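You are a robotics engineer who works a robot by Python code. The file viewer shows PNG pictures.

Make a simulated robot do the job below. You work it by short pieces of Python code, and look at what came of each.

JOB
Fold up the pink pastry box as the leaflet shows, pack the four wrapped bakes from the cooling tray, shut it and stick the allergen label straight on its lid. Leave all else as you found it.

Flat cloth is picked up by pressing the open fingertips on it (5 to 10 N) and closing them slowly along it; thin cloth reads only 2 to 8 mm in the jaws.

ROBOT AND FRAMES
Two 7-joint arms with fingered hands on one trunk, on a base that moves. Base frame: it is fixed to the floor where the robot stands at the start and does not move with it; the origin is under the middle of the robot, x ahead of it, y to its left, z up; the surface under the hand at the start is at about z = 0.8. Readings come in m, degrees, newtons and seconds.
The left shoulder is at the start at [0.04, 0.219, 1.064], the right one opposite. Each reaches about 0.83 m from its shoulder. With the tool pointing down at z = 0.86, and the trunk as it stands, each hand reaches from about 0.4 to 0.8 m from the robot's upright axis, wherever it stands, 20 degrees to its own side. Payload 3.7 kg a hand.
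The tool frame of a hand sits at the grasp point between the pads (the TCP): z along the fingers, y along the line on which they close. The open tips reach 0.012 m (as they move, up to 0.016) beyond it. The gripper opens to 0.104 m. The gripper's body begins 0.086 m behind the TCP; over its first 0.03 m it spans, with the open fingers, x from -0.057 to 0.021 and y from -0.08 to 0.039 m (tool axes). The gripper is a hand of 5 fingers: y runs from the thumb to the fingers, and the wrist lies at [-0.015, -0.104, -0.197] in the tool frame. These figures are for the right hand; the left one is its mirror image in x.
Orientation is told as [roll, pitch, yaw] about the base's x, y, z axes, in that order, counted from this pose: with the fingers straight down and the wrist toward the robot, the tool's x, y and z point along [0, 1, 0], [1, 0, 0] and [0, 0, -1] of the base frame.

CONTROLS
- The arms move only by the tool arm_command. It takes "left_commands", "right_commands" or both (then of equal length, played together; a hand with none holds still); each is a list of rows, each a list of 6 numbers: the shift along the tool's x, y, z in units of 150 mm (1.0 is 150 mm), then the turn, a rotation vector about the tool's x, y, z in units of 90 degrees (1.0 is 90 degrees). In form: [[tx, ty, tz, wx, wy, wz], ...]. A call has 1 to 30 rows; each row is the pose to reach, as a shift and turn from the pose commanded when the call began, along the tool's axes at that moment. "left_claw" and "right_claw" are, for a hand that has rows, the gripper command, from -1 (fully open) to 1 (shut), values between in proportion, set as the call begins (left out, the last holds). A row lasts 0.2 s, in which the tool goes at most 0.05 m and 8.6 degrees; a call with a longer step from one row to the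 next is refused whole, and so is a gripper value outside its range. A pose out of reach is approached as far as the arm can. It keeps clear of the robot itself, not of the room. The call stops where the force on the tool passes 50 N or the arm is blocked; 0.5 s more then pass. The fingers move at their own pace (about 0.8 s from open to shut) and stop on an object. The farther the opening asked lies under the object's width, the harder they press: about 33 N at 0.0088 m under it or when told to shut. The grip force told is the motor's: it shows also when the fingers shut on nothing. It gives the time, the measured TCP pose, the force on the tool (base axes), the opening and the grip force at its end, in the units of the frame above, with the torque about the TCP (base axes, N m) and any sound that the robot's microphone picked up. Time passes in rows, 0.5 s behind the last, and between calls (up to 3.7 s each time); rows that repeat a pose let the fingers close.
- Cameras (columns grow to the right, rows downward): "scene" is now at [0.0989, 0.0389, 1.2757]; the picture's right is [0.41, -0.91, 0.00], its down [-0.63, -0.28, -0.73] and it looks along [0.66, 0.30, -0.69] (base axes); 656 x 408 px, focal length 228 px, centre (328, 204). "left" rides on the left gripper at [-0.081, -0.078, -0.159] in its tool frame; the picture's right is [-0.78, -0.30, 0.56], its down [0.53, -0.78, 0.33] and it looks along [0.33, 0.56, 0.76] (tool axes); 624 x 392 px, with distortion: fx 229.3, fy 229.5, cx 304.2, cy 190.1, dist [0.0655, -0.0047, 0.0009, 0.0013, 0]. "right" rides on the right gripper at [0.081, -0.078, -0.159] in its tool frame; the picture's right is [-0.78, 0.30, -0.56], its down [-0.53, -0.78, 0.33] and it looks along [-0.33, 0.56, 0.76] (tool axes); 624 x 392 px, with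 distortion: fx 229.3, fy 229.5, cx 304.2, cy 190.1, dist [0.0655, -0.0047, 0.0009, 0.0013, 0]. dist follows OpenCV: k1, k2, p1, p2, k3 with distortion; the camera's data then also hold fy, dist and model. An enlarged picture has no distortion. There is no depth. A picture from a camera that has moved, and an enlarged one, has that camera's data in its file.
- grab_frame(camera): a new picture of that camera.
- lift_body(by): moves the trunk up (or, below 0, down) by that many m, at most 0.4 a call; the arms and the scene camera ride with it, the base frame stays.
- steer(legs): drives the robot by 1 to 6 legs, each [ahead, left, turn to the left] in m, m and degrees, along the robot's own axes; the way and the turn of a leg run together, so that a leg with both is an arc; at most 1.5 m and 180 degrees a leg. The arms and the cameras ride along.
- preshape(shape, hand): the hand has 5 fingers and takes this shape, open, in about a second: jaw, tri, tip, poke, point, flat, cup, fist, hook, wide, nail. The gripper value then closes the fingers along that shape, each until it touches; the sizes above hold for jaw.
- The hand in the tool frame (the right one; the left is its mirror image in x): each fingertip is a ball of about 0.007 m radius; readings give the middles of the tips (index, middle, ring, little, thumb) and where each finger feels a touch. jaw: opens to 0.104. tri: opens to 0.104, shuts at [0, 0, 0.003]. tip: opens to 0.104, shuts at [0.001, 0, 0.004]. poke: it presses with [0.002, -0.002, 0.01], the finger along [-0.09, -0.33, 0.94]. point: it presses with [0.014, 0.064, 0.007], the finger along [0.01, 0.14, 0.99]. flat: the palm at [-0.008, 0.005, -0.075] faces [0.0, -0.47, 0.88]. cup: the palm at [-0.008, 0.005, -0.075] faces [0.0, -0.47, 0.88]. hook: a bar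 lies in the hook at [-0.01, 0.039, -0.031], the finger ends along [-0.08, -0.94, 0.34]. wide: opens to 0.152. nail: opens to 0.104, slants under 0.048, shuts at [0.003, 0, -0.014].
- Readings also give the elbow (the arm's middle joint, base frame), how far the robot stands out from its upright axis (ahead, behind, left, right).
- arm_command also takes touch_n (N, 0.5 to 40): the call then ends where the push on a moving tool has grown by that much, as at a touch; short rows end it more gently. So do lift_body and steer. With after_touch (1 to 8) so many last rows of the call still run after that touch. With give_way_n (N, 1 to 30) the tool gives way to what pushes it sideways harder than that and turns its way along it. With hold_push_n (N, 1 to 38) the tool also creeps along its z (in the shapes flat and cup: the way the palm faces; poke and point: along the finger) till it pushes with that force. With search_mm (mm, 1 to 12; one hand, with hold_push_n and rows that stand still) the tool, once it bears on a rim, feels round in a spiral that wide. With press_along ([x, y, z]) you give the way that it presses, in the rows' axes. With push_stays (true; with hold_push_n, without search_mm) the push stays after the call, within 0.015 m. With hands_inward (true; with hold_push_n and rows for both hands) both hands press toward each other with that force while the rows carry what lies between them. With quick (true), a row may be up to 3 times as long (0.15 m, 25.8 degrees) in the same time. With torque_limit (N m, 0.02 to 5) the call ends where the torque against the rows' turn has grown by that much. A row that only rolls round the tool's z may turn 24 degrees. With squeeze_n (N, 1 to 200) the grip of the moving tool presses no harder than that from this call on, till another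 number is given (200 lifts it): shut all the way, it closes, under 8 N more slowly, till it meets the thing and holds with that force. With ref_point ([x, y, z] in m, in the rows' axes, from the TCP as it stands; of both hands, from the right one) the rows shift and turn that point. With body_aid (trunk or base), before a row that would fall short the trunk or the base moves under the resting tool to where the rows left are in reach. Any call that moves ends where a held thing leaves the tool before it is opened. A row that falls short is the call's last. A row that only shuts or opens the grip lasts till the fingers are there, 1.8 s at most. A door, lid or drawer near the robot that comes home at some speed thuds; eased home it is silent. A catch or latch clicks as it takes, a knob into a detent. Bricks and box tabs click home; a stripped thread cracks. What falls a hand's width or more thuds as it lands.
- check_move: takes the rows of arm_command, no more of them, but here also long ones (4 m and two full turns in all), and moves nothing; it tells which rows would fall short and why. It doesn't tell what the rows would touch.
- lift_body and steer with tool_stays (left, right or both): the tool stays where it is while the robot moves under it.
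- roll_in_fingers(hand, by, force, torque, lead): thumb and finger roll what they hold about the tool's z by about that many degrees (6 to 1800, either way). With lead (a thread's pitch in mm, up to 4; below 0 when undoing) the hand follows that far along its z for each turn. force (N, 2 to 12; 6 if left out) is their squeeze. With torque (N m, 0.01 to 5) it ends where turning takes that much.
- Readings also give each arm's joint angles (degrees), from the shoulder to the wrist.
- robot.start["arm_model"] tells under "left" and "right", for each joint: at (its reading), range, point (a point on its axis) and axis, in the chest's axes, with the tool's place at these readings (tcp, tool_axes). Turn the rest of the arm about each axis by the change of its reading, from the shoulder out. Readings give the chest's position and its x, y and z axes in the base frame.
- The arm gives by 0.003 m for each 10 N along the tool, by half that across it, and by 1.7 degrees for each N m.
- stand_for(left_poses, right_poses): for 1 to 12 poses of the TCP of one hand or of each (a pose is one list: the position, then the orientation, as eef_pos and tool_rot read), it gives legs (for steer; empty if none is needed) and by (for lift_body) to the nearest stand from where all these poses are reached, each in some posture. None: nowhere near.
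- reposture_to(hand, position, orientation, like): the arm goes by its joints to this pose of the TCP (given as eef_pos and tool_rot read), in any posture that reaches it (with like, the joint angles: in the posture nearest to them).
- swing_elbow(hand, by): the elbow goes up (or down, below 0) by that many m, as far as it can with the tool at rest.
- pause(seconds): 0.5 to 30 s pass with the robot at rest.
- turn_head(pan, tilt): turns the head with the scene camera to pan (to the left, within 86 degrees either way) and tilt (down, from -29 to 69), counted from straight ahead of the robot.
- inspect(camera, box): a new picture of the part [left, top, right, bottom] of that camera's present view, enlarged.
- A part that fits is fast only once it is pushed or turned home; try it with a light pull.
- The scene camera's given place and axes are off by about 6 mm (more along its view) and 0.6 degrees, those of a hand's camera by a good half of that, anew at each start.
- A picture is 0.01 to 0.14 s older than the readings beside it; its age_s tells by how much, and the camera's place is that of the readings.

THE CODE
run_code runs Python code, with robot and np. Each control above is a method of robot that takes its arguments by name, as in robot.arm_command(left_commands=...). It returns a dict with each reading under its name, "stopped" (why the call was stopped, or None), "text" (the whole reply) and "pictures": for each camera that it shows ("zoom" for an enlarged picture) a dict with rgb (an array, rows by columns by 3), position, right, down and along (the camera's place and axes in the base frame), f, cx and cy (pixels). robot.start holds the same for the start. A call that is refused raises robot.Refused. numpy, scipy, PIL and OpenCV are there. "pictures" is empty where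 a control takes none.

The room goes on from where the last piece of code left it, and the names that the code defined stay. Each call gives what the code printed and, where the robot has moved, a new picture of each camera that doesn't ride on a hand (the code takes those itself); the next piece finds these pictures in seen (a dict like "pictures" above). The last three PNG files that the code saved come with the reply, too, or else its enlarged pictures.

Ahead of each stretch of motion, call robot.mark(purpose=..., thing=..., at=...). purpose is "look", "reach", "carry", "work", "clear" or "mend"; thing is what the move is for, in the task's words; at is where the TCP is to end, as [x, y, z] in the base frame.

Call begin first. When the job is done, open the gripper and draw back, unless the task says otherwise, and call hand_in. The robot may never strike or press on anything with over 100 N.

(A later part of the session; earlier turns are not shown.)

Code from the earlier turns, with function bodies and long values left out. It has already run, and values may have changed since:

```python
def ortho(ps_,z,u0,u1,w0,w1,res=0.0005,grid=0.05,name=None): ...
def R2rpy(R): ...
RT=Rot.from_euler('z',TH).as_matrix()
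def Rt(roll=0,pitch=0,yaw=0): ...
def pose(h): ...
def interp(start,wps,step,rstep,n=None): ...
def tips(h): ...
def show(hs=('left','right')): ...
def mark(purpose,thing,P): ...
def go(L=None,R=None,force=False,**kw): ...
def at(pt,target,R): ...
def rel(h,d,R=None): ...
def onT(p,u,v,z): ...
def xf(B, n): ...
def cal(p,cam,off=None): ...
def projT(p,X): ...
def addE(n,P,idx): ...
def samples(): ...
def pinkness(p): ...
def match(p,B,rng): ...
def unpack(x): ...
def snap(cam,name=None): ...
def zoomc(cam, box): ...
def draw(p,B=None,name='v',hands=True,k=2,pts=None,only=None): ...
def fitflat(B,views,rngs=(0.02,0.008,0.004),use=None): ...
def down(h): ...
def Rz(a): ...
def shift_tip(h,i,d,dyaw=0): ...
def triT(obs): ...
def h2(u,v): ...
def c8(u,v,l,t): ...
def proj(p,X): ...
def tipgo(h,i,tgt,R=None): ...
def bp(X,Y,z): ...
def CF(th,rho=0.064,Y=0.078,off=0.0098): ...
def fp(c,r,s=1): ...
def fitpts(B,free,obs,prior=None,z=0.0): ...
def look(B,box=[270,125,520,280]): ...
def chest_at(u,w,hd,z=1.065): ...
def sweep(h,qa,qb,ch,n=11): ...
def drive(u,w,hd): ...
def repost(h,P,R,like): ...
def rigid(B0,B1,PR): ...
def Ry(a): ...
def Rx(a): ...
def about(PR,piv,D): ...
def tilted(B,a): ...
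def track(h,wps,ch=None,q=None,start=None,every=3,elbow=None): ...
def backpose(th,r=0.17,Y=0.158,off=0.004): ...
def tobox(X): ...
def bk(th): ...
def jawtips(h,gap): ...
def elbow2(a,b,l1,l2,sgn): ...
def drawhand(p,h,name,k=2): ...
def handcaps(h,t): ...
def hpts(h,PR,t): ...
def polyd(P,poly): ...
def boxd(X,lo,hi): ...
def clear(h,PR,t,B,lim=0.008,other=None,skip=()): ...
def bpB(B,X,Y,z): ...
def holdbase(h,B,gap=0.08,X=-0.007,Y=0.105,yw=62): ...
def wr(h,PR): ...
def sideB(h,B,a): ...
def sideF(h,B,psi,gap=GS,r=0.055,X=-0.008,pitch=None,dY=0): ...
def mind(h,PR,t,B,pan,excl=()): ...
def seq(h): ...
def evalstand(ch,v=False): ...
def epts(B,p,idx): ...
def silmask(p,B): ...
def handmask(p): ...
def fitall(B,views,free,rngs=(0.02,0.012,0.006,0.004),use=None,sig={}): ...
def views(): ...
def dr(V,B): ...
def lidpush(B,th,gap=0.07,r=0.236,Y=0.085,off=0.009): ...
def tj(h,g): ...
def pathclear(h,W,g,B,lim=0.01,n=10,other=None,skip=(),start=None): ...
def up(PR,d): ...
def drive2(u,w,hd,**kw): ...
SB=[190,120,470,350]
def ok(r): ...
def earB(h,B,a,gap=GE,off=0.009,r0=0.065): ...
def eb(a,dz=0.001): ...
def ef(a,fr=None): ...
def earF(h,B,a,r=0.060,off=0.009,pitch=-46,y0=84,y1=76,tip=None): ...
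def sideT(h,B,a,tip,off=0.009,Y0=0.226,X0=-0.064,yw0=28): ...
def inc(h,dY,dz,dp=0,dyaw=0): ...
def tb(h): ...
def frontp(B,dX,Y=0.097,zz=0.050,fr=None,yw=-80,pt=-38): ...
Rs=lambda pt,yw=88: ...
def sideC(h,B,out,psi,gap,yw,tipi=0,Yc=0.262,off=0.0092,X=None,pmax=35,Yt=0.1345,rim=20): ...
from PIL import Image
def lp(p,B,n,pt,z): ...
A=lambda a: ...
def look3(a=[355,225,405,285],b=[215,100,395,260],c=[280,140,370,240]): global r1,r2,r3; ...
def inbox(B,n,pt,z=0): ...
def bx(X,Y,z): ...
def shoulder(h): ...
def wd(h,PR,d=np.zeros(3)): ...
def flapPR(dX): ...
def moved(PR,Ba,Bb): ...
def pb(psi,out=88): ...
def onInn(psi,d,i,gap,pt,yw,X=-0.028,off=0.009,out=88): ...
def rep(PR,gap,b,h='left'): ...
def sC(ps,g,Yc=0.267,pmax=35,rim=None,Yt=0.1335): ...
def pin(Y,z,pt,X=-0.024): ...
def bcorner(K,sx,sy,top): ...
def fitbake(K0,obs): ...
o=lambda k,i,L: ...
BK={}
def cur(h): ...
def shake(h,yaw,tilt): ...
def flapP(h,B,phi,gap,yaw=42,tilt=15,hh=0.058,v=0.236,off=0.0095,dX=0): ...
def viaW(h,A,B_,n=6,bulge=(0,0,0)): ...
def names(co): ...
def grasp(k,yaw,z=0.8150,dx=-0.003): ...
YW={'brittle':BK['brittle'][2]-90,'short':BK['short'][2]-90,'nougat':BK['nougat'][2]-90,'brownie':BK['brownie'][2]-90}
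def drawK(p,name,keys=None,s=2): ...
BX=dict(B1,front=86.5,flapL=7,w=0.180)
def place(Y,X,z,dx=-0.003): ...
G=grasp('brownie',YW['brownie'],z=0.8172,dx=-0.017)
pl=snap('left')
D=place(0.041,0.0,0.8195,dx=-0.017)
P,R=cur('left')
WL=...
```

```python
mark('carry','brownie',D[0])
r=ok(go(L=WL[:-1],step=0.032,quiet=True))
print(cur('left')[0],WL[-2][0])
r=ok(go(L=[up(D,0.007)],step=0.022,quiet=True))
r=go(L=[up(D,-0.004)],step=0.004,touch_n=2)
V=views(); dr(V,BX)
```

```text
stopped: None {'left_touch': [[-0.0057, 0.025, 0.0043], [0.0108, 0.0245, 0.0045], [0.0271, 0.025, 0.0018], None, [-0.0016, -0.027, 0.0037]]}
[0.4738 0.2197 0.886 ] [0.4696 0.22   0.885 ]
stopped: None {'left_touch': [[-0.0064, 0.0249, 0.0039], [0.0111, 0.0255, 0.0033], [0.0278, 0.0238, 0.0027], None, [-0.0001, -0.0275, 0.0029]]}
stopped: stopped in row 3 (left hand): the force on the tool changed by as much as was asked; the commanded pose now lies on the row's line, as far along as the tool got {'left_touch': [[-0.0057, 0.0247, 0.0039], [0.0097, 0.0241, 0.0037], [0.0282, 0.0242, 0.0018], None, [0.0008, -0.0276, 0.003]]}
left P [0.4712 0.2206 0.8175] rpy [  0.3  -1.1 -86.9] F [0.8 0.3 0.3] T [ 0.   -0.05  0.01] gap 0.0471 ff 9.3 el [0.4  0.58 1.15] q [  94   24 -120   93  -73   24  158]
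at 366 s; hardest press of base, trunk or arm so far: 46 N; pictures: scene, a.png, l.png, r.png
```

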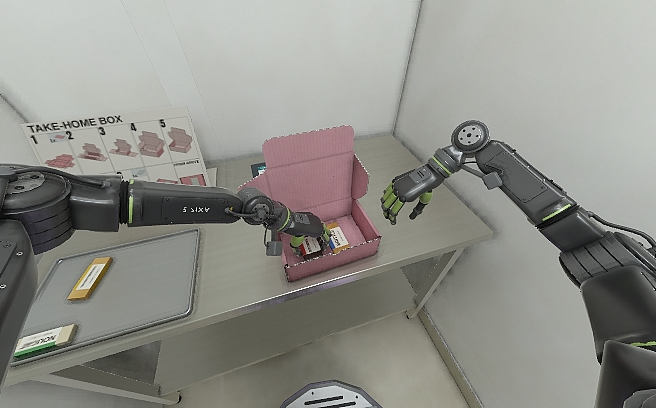

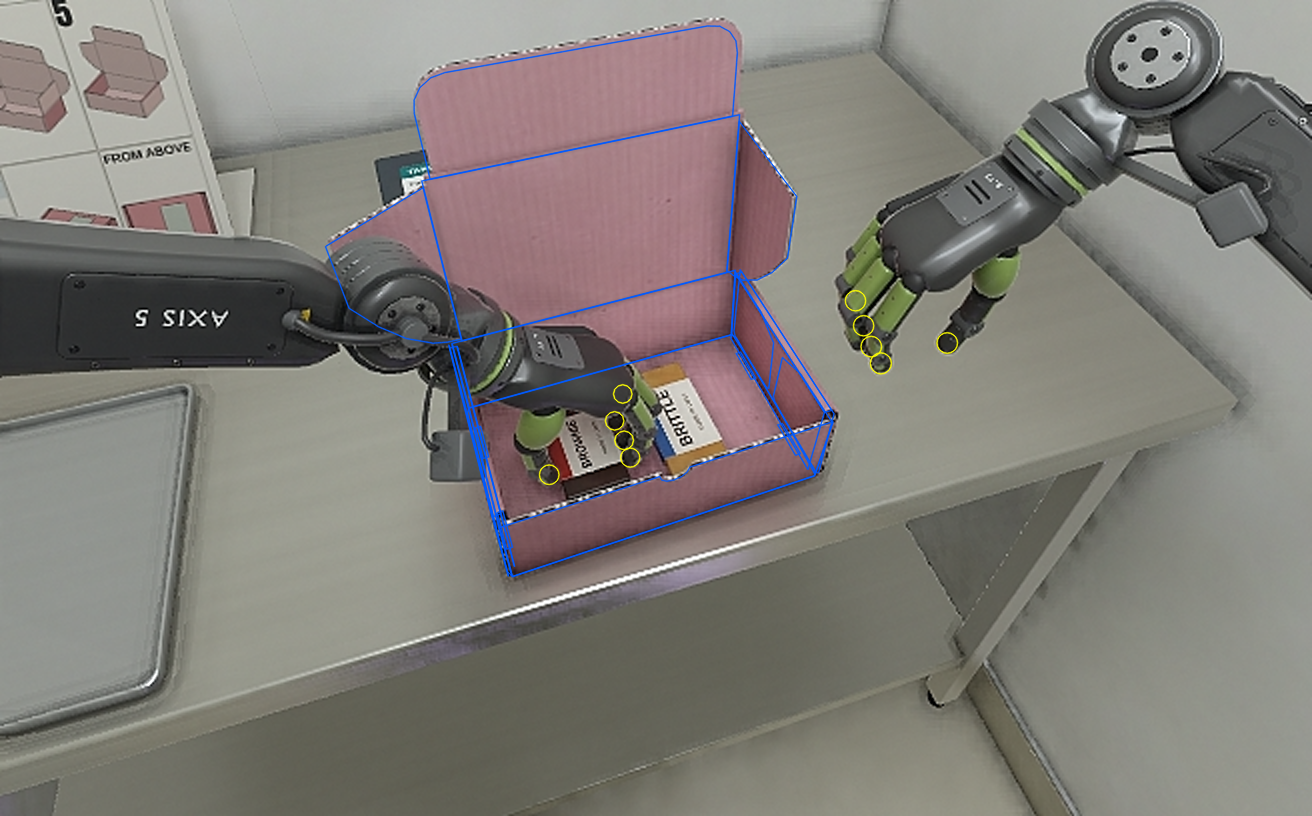

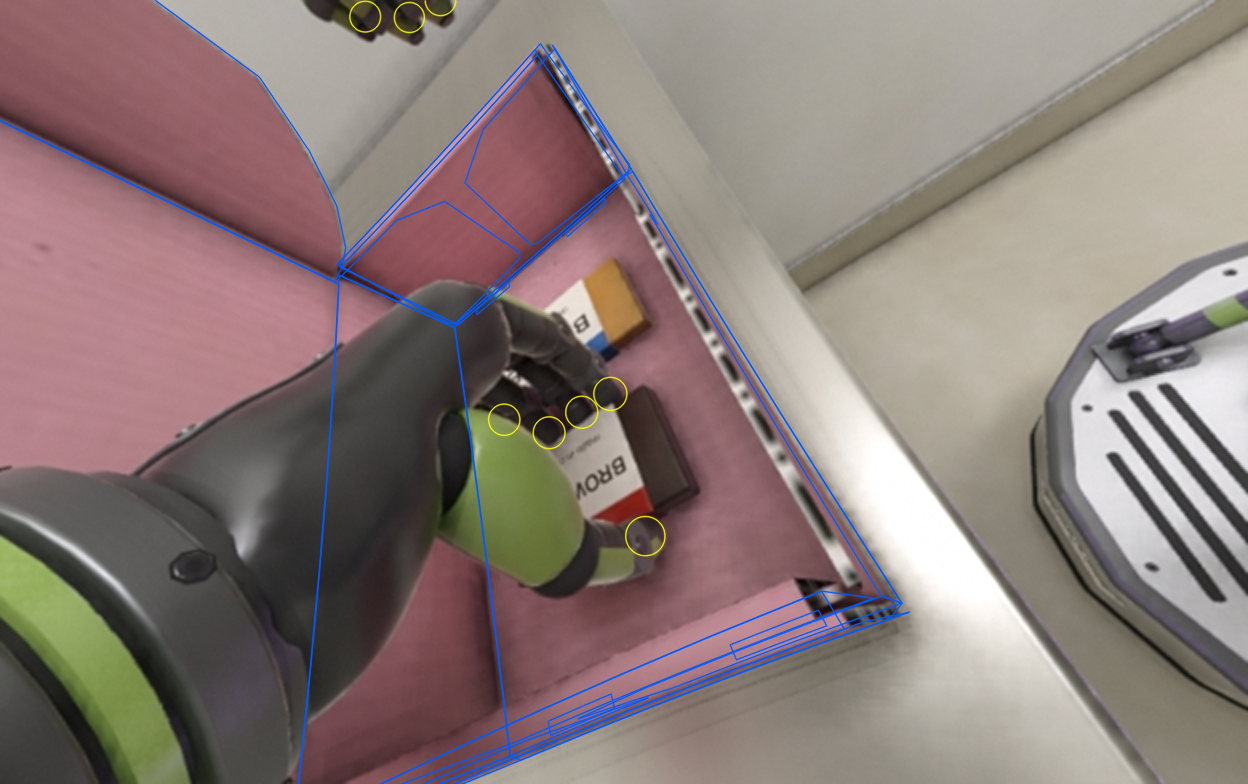

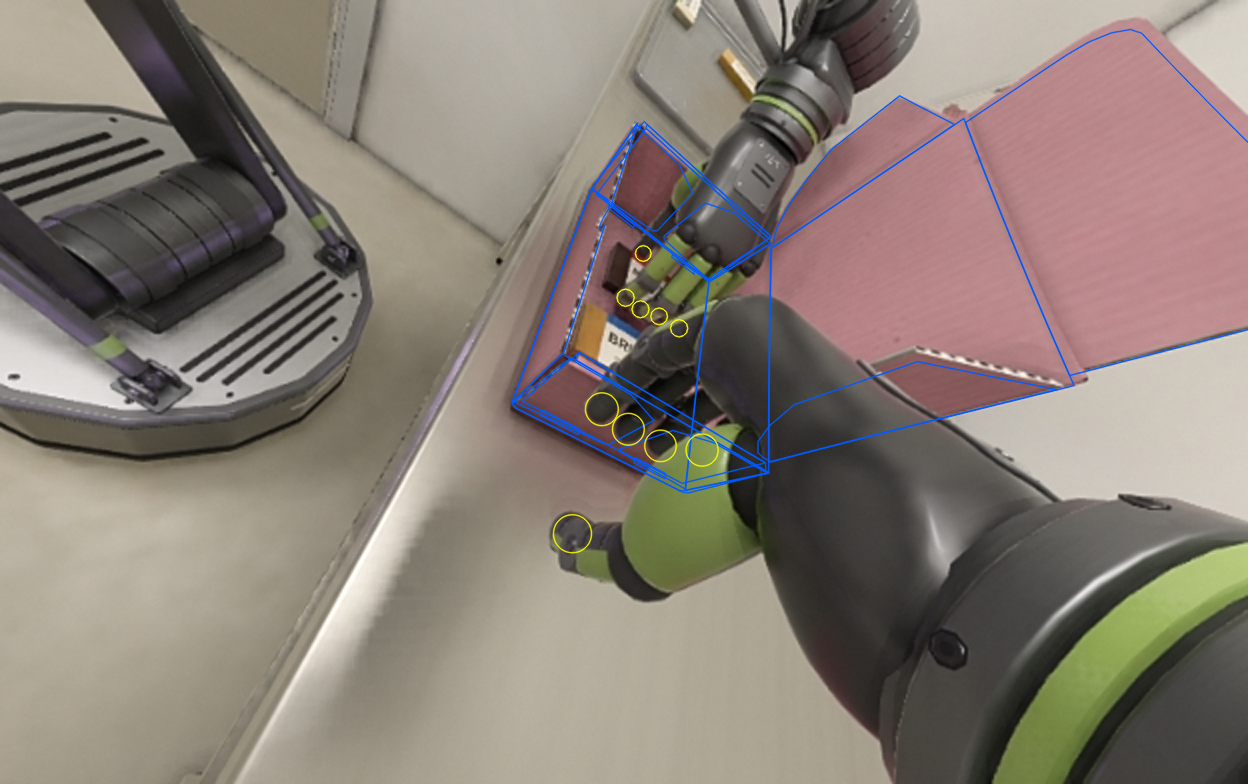

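```python
G=grasp('nougat',YW['nougat'],z=0.818,dx=-0.004)
P,R=cur('left')
WL=[(P+[0,0.0,0.055],R),place(0.05,-0.02,0.905),place(0.14,-0.028,0.912),(np.array([0.455,0.46,0.905]),Rt(0,-1,-62)),up(G,0.04)]
pathclear('left',WL,0.062,BX,lim=0.012,n=24,skip=('bakes','tray','table','base'))
print([wd('left',p) for p in interp(cur('left'),WL,0.02,5,10)])
r=go(L=WL+[G],check=True)
for yw in (YW['short'],YW['short']+180):
    G2=grasp('short',yw,z=0.818,dx=-0.004 if yw>0 else -0.018)
    W2=WL[:3]+[(np.array([0.47,0.46,0.905]),Rt(0,-1,-87+(yw+87)*0.3)),(np.array([0.52,0.62,0.89]),Rt(0,-1,-87+(yw+87)*0.65)),up(G2,0.04),G2]
    r=go(L=W2,check=True,rstep=8.4,step=0.045)
    print(robot.stand_for(left_poses=[list(RT@G2[0])+list(R2rpy(RT@G2[1]))]))
```

```text
l 0 [0.471 0.221 0.846] thumb1/innL:10
[0.432, 0.4, 0.37, 0.346, 0.332, 0.324, 0.329, 0.344, 0.367, 0.395]
18 every row is in reach
left fingertips at the last pose, as now bent (base frame): [[0.191, 0.9, 0.816], [0.186, 0.915, 0.816], [0.18, 0.932, 0.82], [0.186, 0.95, 0.832], [0.129, 0.886, 0.816]]
16 left hand would fall short: row 16 (row 16: the arm is stretched; short by 0.029 m and 0.0 degrees; the last pose is in reach with the trunk moved by -0.1 m; with body_aid the robot looks for a place from which the rows are in reach)
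left fingertips at the last pose, as now bent (base frame): [[0.283, 0.867, 0.815], [0.299, 0.868, 0.815], [0.317, 0.871, 0.819], [0.333, 0.861, 0.831], [0.283, 0.93, 0.815]]
{'stopped': None, 'text': 'legs: [[0.075, 0.15, 0.0]]\nby: 0.0', 'legs': [[0.075, 0.15, 0.0]], 'by': 0.0, 'pictures': {}}
25 left hand would fall short: row 14, 15, 16, 17, 18, 19, 20, 21, 22, 23, 24, 25 (row 14: joint 5, 7 at its end (1 is at the shoulder); short by 0.011 m and 4.0 degrees; another posture of the arm reaches the last pose; with body_aid the robot looks for a place from which the rows are in reach)
left fingertips at the last pose, as now bent (base frame): [[0.311, 0.93, 0.815], [0.295, 0.928, 0.815], [0.277, 0.926, 0.819], [0.261, 0.936, 0.832], [0.311, 0.867, 0.815]]
{'stopped': None, 'text': 'legs: []\nby: 0.0', 'legs': [], 'by': 0.0, 'pictures': {}}
at 366 s; hardest press of base, trunk or arm so far: 46 N; pictures: scene
```

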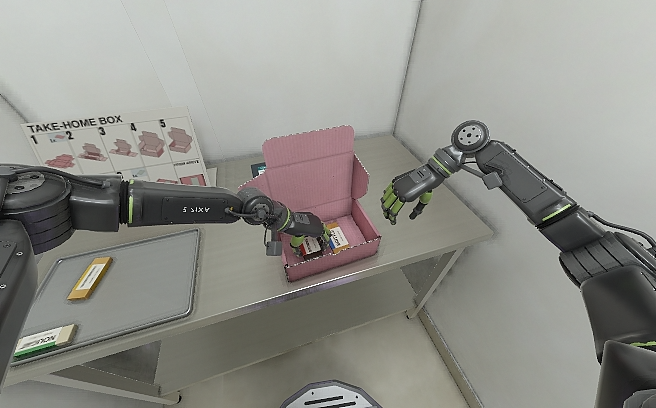

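```python
Dbr=cur('left')
mark('clear','brownie',WL[1][0])
r=ok(go(L=rel('left',[0,0,0.0005]),lg=0.061,quiet=True))
mark('reach','nougat',G[0])
r=ok(go(L=WL,step=0.038))
pl=snap('left'); drawK(pl,'l.png',['nougat','short']); 
o_=ortho([pl],0.816,0.36,0.50,0.72,0.92,res=0.0002,grid=0.02,name='a.png')
```

```text
left P [0.4174 0.8055 0.8578] rpy [ 0.1 -1.   0.7] F [-0.4  0.5 -0.4] T [-0.04  0.01  0.03] gap 0.0611 ff 0.1 el [0.09 0.71 0.89] q [ -10   35   53  109 -130   90  162]
at 374 s; hardest press of base, trunk or arm so far: 46 N; pictures: scene, l.png, a.png
```

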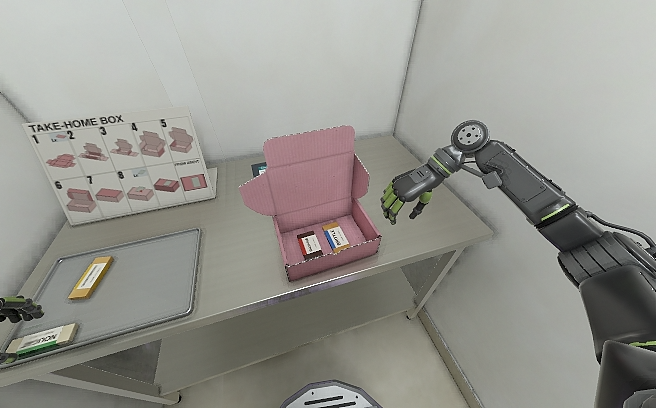

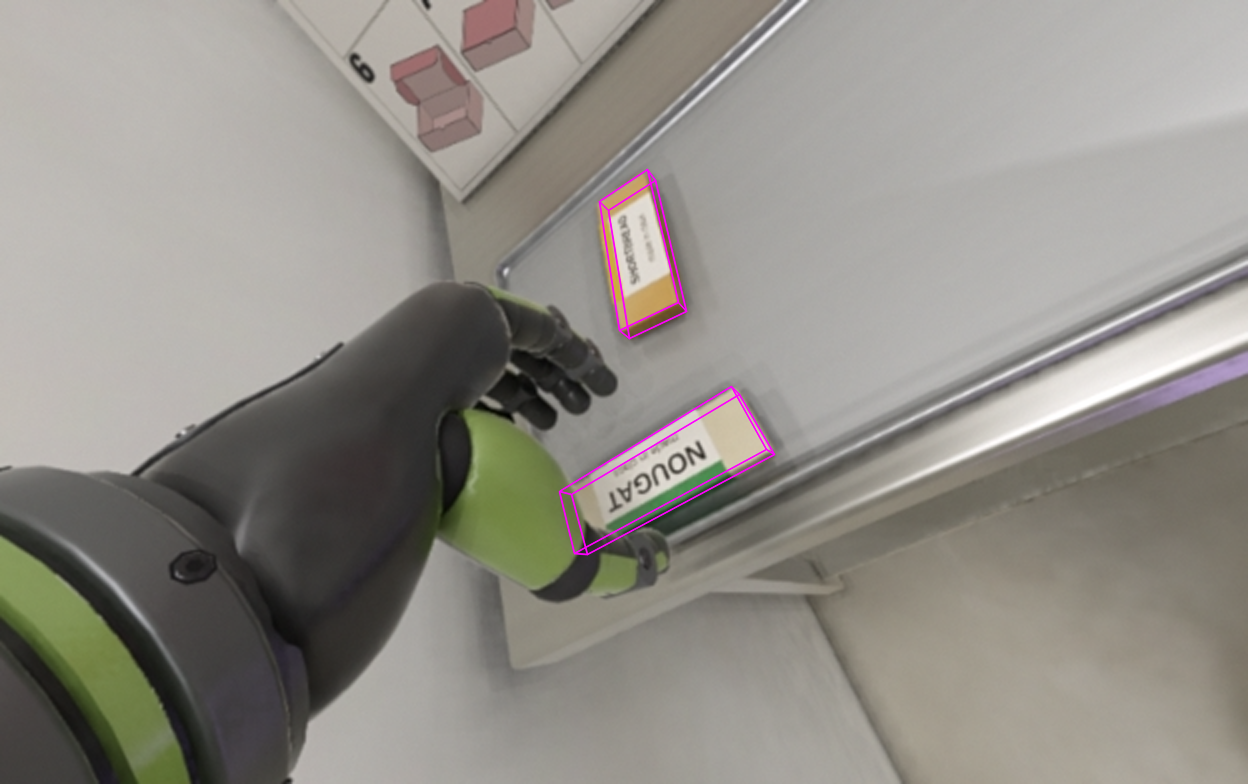

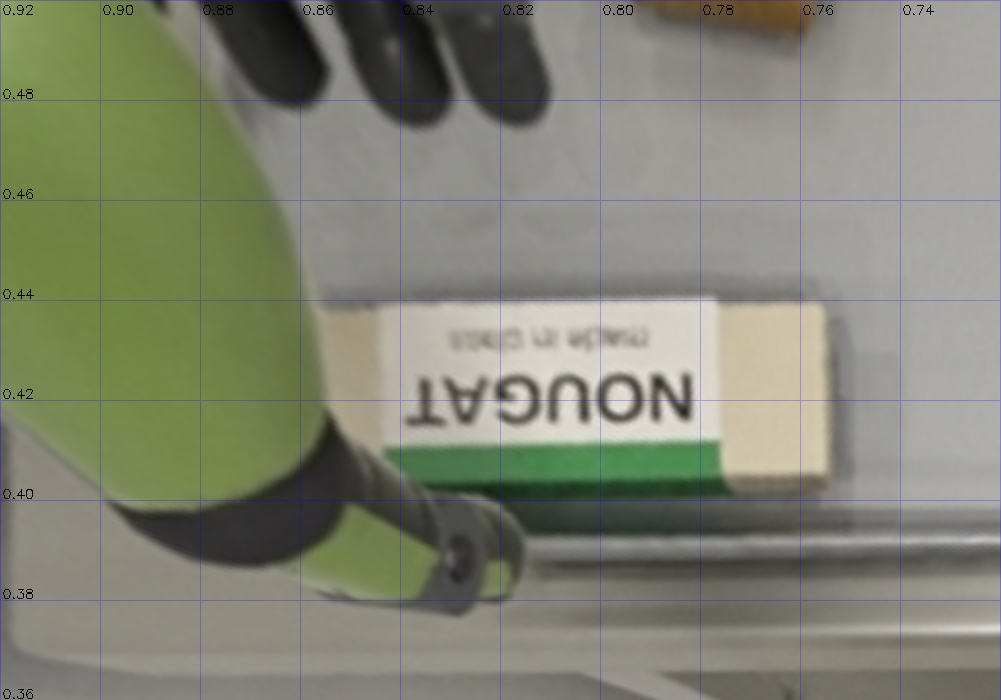

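```python
import inspect as _i
print(BX); print(BK); print(YW)
show()
```

```text
{'u': 0.4888667947836763, 'w': 0.18, 'yaw': 3.1357623820222997, 'front': 86.5, 'back': 86.29985778780132, 'lid': 3.143807679415453, 'flapL': 7, 'earBL': 90, 'earFL': 90, 'earBR': 90, 'earFR': 90, 'outR': 90, 'rimR': 90, 'innR': 90, 'tuck': 0, 'flapR': 78.07182905860473, 'z': 0.8015, 'roll': 0, 'outL': 90, 'pitch': 0, 'rimL': 90, 'innL': 90}
{'brittle': array([  0.4666,   0.6274, -21.2222,   0.1118,   0.0492,   0.0082]), 'short': array([  0.5617,   0.7682, -11.7522,   0.1109,   0.0391,   0.0108]), 'nougat': array([ 0.424 ,  0.8122, 90.6622,  0.1106,  0.0345,  0.0109]), 'brownie': array([ 0.593 ,  0.6388, 47.4592,  0.088 ,  0.0516,  0.0118])}
{'brittle': np.float64(-111.22219439302523), 'short': np.float64(-101.75215160566957), 'nougat': np.float64(0.6622235596002923), 'brownie': np.float64(-42.54081923452379)}
left P [0.4174 0.8055 0.8578] rpy [ 0.1 -1.   0.7] F [-0.4  0.5 -0.4] T [-0.04  0.01  0.03] gap 0.0611 ff 0.1 el [0.09 0.71 0.89] q [ -10   35   53  109 -130   90  162]
right P [ 0.4326 -0.0121  0.9127] rpy [-0.2 -2.8 87.4] F [ 0.  -0.6  0.1] T [-0.01  0.03 -0.01] gap 0.0393 ff 0.0 el [ 0.16 -0.18  1.03] q [ 56  49 -43  85 104 -92 -68]
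at 374 s; hardest press of base, trunk or arm so far: 46 N; pictures: none, as the robot has not moved
```

```python
p=snap('left','l0'); drawK(p,'l.png',['nougat','short'])
s=snap('scene','s0')
```

```text
at 374 s; hardest press of base, trunk or arm so far: 46 N; pictures: l0.png, l.png, s0.png
```

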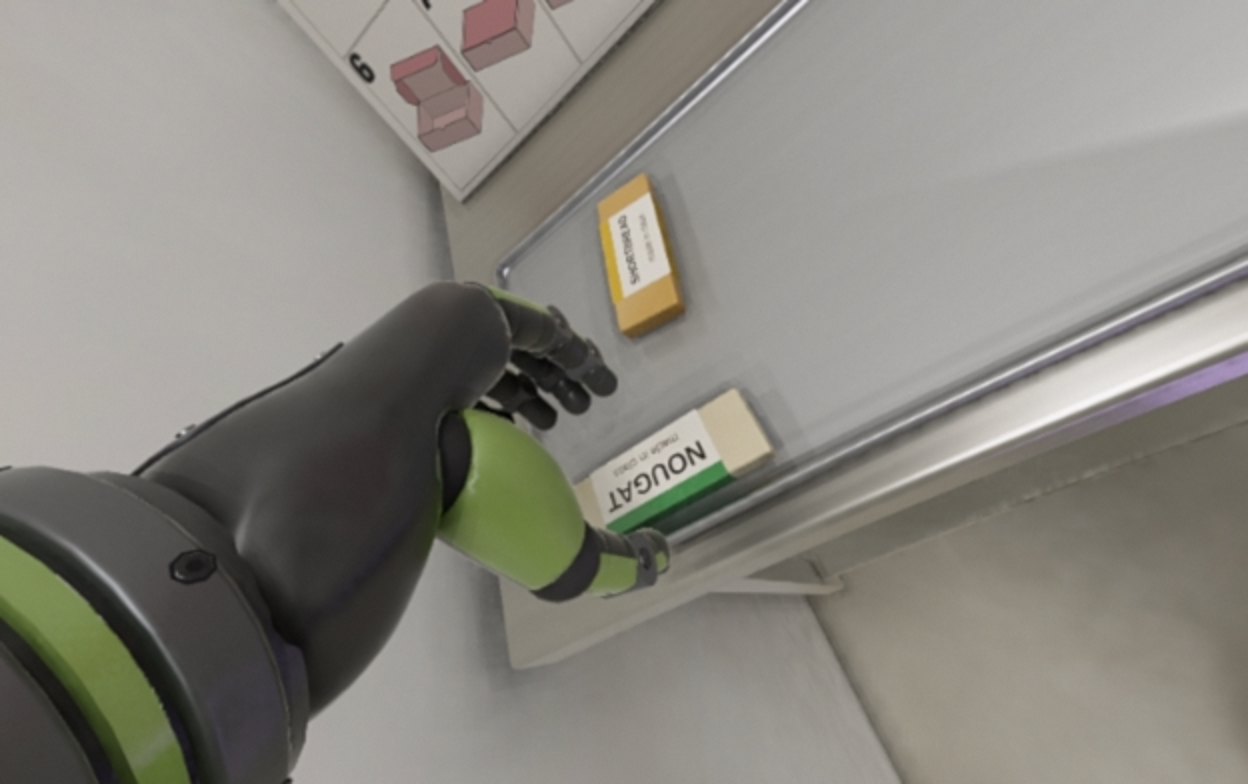

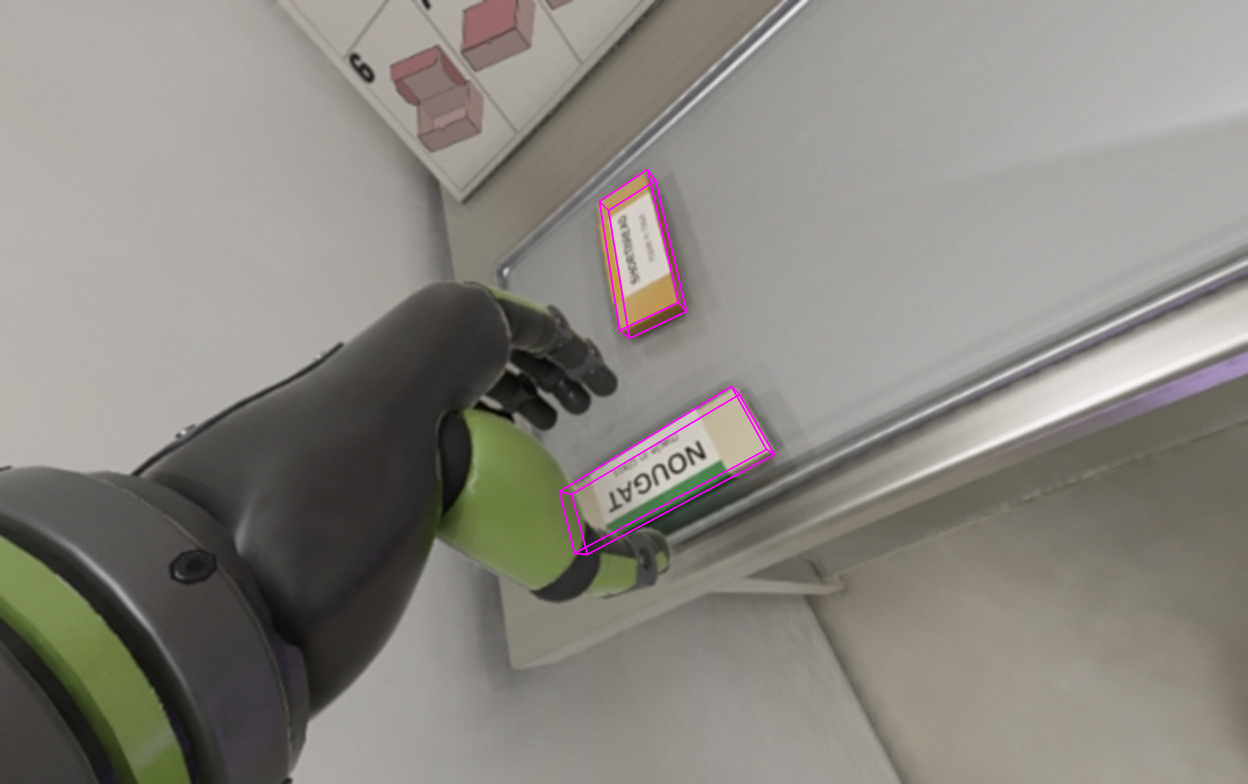

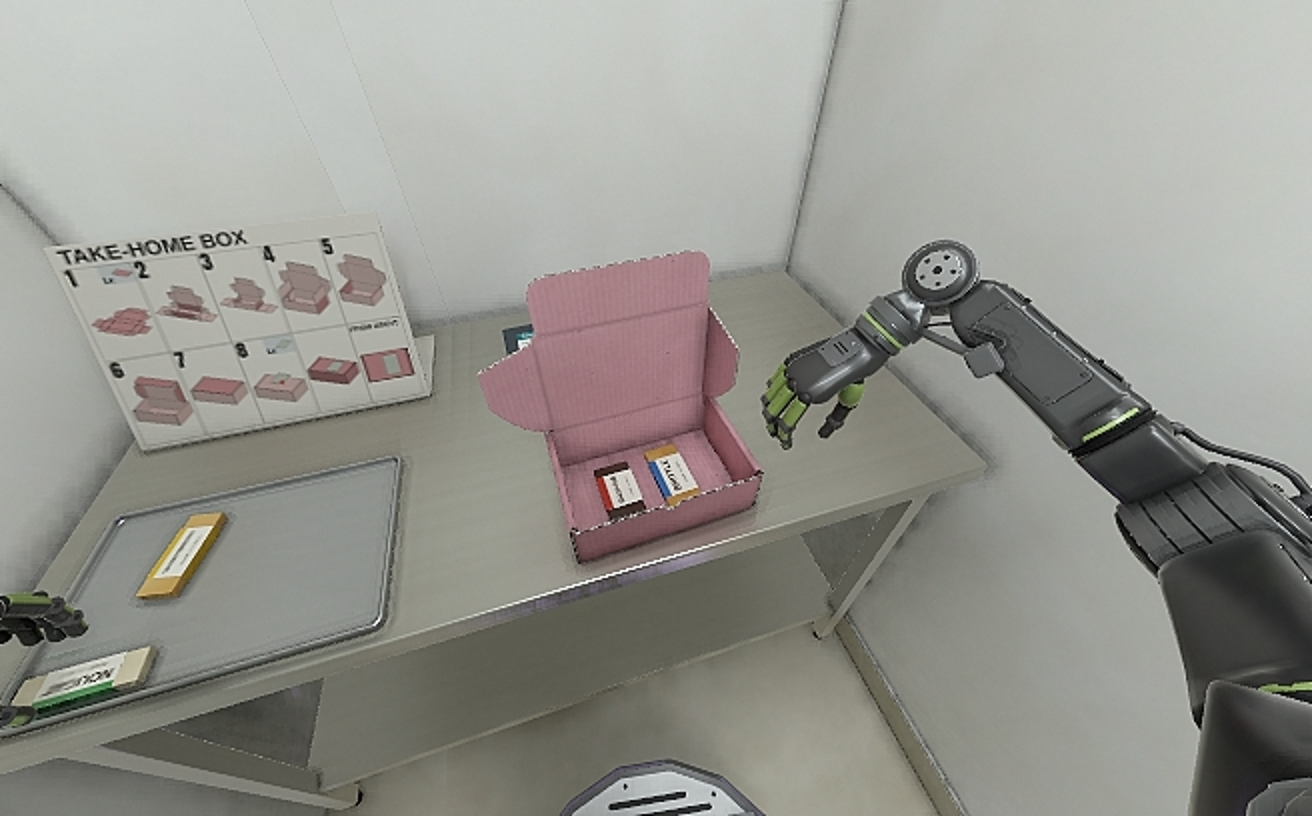

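```python
R=Rt(0,-1,0.7); th=tj('left',0.061)[4]; print(th, tips('left'))
W=[at(th,(u,0.807,z),R) for u,z in ((0.392,0.833),(0.3955,0.8235),(0.399,0.8185),(0.403,0.8135))]
for w in W: print(np.round(w[0],4), wd('left',w))
go(L=W,check=True)
```

```text
[-0.     -0.0385  0.0024] [[0.4542 0.7994 0.8542]
 [0.4555 0.8154 0.8553]
 [0.4549 0.8344 0.8585]
 [0.456  0.849  0.8721]
 [0.3784 0.8052 0.8541]]
[0.4304 0.8075 0.8361] 0.404
[0.4339 0.8075 0.8266] 0.408
[0.4374 0.8075 0.8216] 0.412
[0.4414 0.8075 0.8166] 0.416
2 every row is in reach
left fingertips at the last pose, as now bent (base frame): [[0.221, 0.911, 0.815], [0.217, 0.927, 0.815], [0.211, 0.944, 0.819], [0.208, 0.959, 0.833], [0.146, 0.893, 0.815]]
at 374 s; hardest press of base, trunk or arm so far: 46 N; pictures: scene
```

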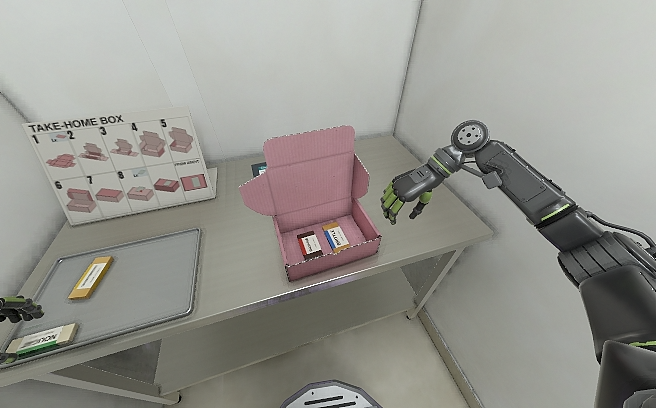

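```python
th=tj('left',0.05)[4]
W=[at(th,(u,0.807,z),R) for u,z in ((0.392,0.833),(0.3955,0.8235),(0.399,0.8185),(0.403,0.8135))]
mark('reach','nougat',W[-1][0])
go(L=W[:1],lg=0.05,step=0.012)
go(L=W[1:],step=0.006,touch_n=4)
p=snap('left','l0')
```

```text
left P [0.4265 0.8089 0.8366] rpy [ 0.2 -0.8  0.6] F [ 0.3 -0.4 -0.4] T [-0.01 -0.02  0.  ] gap 0.0487 ff 0.0 el [0.09 0.71 0.89] q [  -9   34   51  106 -132   87  160]
left P [0.4375 0.8067 0.817 ] rpy [-0.1 -1.2  0.8] F [-0.2  0.3 -0.1] T [-0.03 -0.01 -0.04] gap 0.0499 ff 0.0 el [0.09 0.7  0.89] q [  -8   33   48  103 -133   84  159]
at 377 s; hardest press of base, trunk or arm so far: 46 N; pictures: scene, l0.png
```

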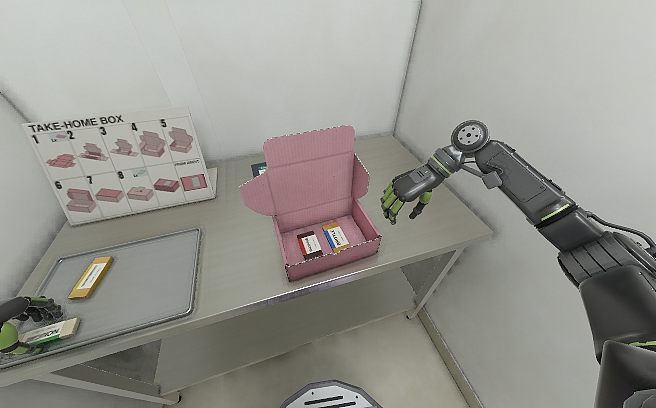

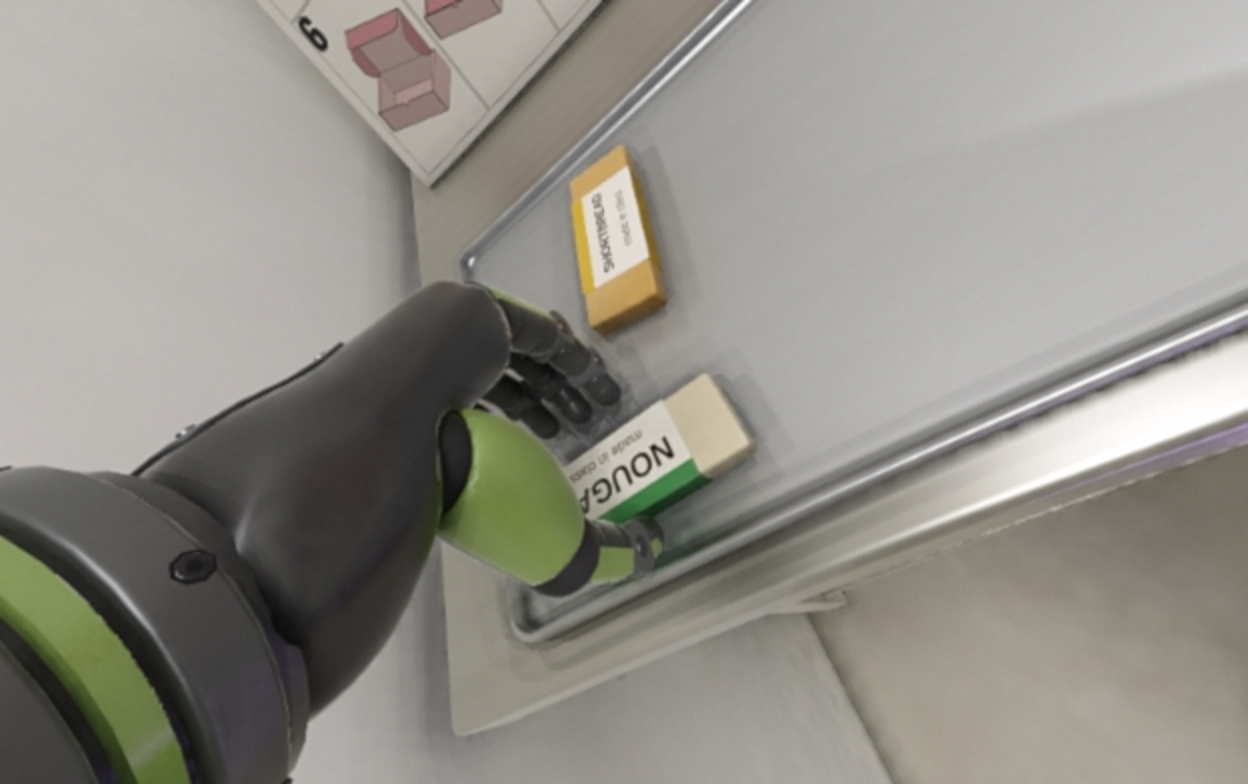

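```python
go(L=[cur('left')],lg=0,squeeze_n=9,hold=3)
p=snap('left','l0')
P0,R_=cur('left')
Rm=Rt(0,-1,-50)
WC=[up((P0,R_),0.03),(np.array([0.45,0.74,0.885]),Rt(0,-1,-12)),(np.array([0.475,0.47,0.905]),Rt(0,-1,-62)),place(0.14,-0.01,0.916),place(0.07,-0.003,0.905)]
for w in WC: print(np.round(w[0],3),wd('left',w))
pathclear('left',WC+[place(0.041,0,0.885),place(0.041,0,0.835)],0.035,BX,0.012,n=30)
go(L=WC,check=True)
```

```text
stopped: None {'left_mean force': [-0.06, 0.0, -0.06], 'left_touch': [[-0.0068, 0.0165, 0.004], [0.0109, 0.0163, 0.0027], [0.0272, 0.0136, 0.001], None, [0.0001, -0.0198, 0.0027]], 'right_mean force': [0.05, 0.03, 0.05]}
left P [0.4372 0.8071 0.8165] rpy [-0.  -1.2  0.6] F [-0.4 -0.4  0. ] T [ 0.02 -0.02  0.02] gap 0.0319 ff 9.4 el [0.09 0.7  0.88] q [  -8   33   49  103 -133   84  159]
[0.437 0.807 0.846] 0.405
[0.45  0.74  0.885] 0.376
[0.475 0.47  0.905] 0.358
[0.468 0.319 0.916] 0.399
[0.479 0.25  0.905] 0.431
l 0 [0.437 0.807 0.839] ring2/bakes:-8 index2/bakes:-8 thumb2/bakes:-8 middle2/bakes:-8 little2/bakes:2 thumb1/bakes:3
l 1 [0.44  0.794 0.854] middle2/bakes:-2 thumb2/bakes:-1 index2/bakes:-1 ring2/bakes:2
l 2 [0.444 0.774 0.866] thumb2/bakes:10 index2/bakes:10 middle2/bakes:10
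16 every row is in reach
left fingertips at the last pose, as now bent (base frame): [[0.388, 0.36, 0.905], [0.403, 0.367, 0.906], [0.419, 0.375, 0.909], [0.432, 0.382, 0.92], [0.376, 0.406, 0.905]]
at 379 s; hardest press of base, trunk or arm so far: 46 N; pictures: scene, l0.png
```

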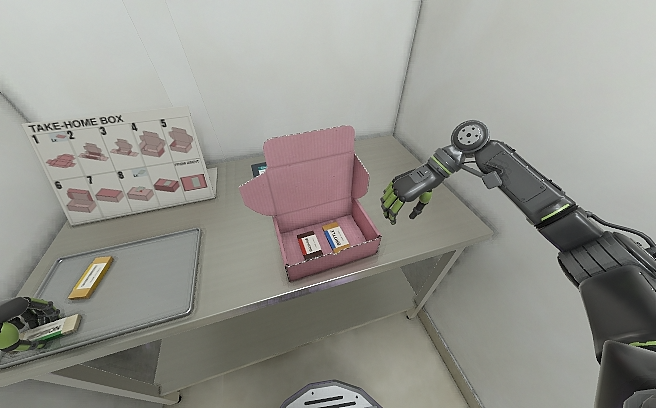

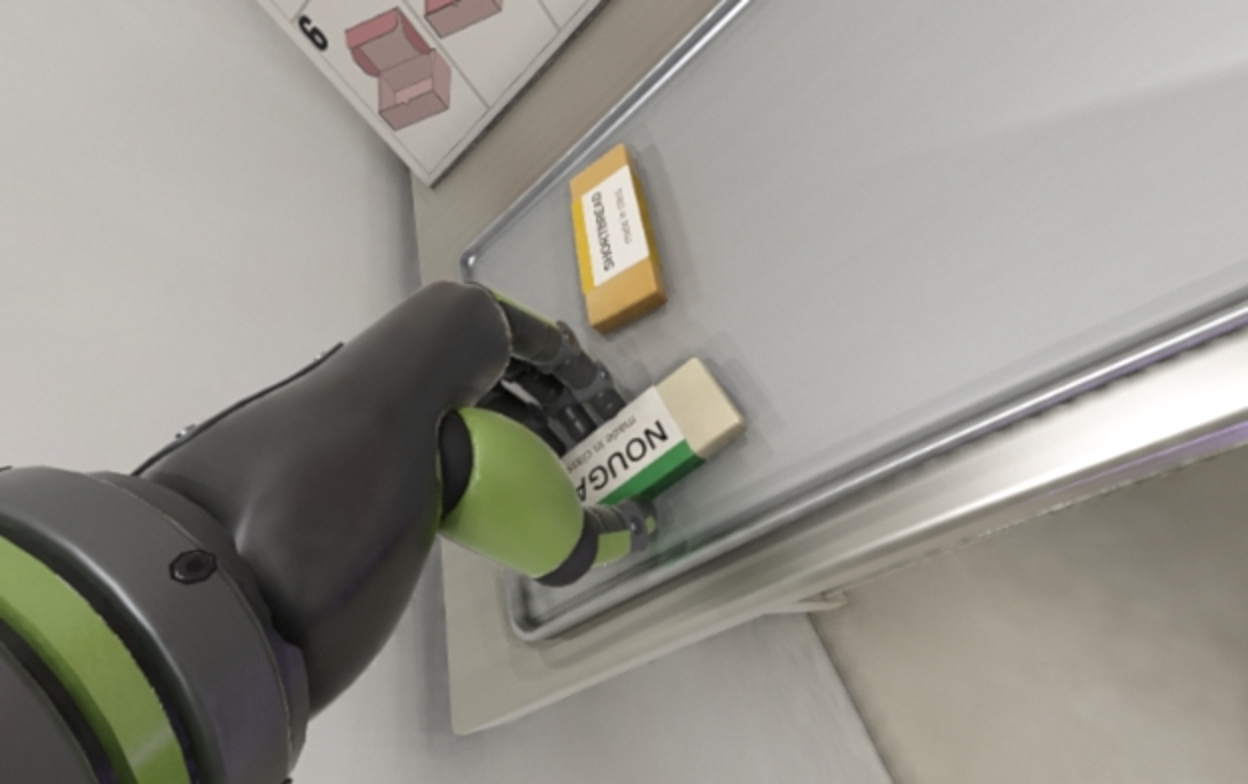

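```python
mark('carry','nougat',place(0.041,0,0.833)[0])
go(L=WC+[place(0.041,0,0.885)],step=0.035,rstep=7)
p=snap('left','l0')
z=zoomc('scene',SB); Image.fromarray(z['rgb']).save('a.png')
```

```text
stopped: None {'left_touch': [[-0.0056, 0.0187, 0.0042], [0.0107, 0.0159, 0.0033], [0.0267, 0.0145, 0.0004], None, [0.0008, -0.0191, 0.0032]]}
left P [0.4856 0.2186 0.888 ] rpy [ -0.4  -1.  -86.8] F [ 0.4  0.9 -1.1] T [-0.01  0.    0.02] gap 0.0302 ff 9.0 el [0.32 0.52 0.93] q [  45   10  -33   92 -123   92  151]
at 383 s; hardest press of base, trunk or arm so far: 46 N; pictures: scene, l0.png, a.png
```

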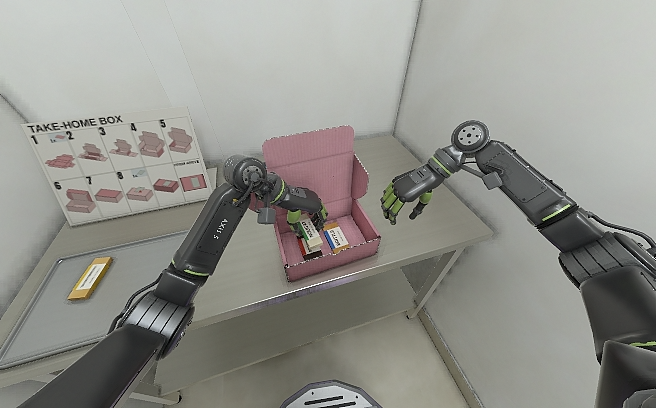

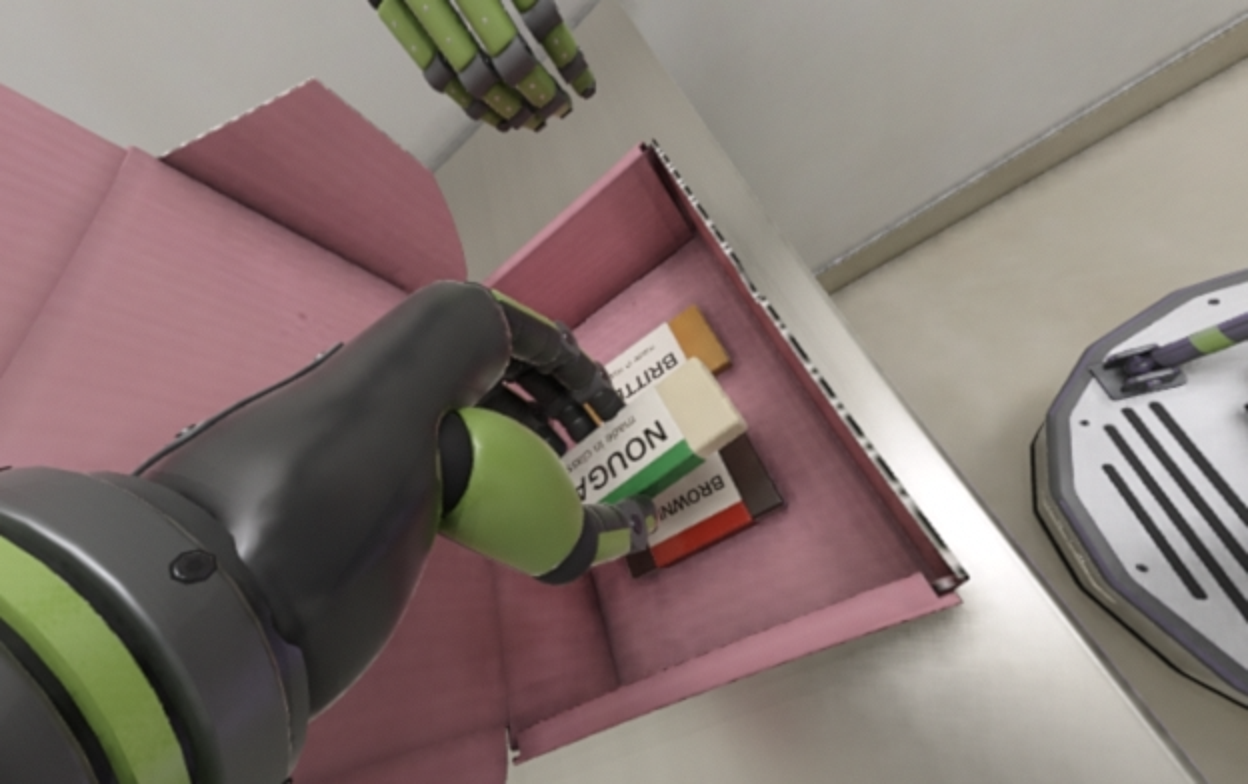

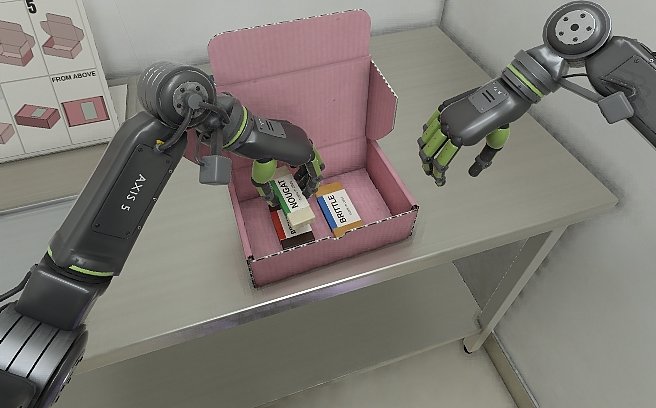

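```python
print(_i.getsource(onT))
Rb,tb_=xf(BX,'base')
def inb(P): return np.round((np.array(P)-tb_)@Rb,4)
P0,_=pose('left')
zt=P0[2]-0.0145+0.015
for px in ((694,358),(745,425),(738,417)):
    print(inb(onT(p,np.array(px)/2-0.25,zt)))
for px in ((783,505),(634,577),(752,522),(660,567)):
    print('br',inb(onT(p,np.array(px)/2-0.25,0.817)))
for px in ((695,306),(730,362)):
    print('bt',inb(onT(p,np.array(px)/2-0.25,0.817)))
print(inb(P0))
```

```text
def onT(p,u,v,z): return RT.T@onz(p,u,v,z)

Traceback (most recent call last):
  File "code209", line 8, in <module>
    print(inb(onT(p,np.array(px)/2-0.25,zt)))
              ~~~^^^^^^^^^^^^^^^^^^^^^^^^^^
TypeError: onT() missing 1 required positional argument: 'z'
at 383 s; hardest press of base, trunk or arm so far: 46 N; pictures: none, as the robot has not moved
```

```python
def o2(p,px,z,s=2): return onT(p,(px[0]+0.5)/s-0.5,(px[1]+0.5)/s-0.5,z)
for px in ((694,358),(745,425),(738,417)):
    print(inb(o2(p,px,zt)))
for px in ((783,505),(634,577),(752,522),(660,567)):
    print('br',inb(o2(p,px,0.817)))
for px in ((695,306),(730,362)):
    print('bt',inb(o2(p,px,0.817)))
print(inb(P0))
```

```text
[-0.0492  0.0214  0.087 ]
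[-0.054   0.0563  0.087 ]
[-0.0532  0.0525  0.087 ]
br [-0.0402  0.0686  0.0155]
br [0.0452 0.0686 0.0155]
br [-0.0238  0.0695  0.0155]
br [0.0292 0.0698 0.0155]
bt [-0.051  -0.0562  0.0155]
bt [-0.0523 -0.01    0.0155]
[-0.0012  0.0387  0.0865]
at 383 s; hardest press of base, trunk or arm so far: 46 N; pictures: none, as the robot has not moved
```

```python
go(L=[place(0.0425,0.001,0.840)],step=0.016)
go(L=[place(0.0425,0.001,0.829)],step=0.003,touch_n=2)
p=snap('left','l0')
```

```text
stopped: None {'left_touch': [[-0.0058, 0.0172, 0.0027], [0.0097, 0.0158, 0.0036], [0.0275, 0.0151, 0.0014], None, [0.0, -0.0199, 0.0032]]}
left P [0.4854 0.2262 0.84  ] rpy [  0.4  -1.  -86.8] F [-0.8  0.1 -0.4] T [-0.01  0.04 -0.03] gap 0.0314 ff 8.8 el [0.31 0.53 0.91] q [  40   11  -34   91 -124   86  146]
stopped: None {'left_touch': [[-0.005, 0.0166, 0.0033], [0.0098, 0.0161, 0.0044], [0.0271, 0.0148, 0.0006], None, [-0.0009, -0.0188, 0.0028]]}
left P [0.4851 0.2202 0.8303] rpy [ -0.1  -0.9 -86.8] F [-0.4 -0.2 -0.4] T [-0.02 -0.02  0.01] gap 0.0314 ff 8.6 el [0.3  0.53 0.91] q [  40   10  -35   90 -125   85  146]
at 386 s; hardest press of base, trunk or arm so far: 46 N; pictures: scene, l0.png
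```

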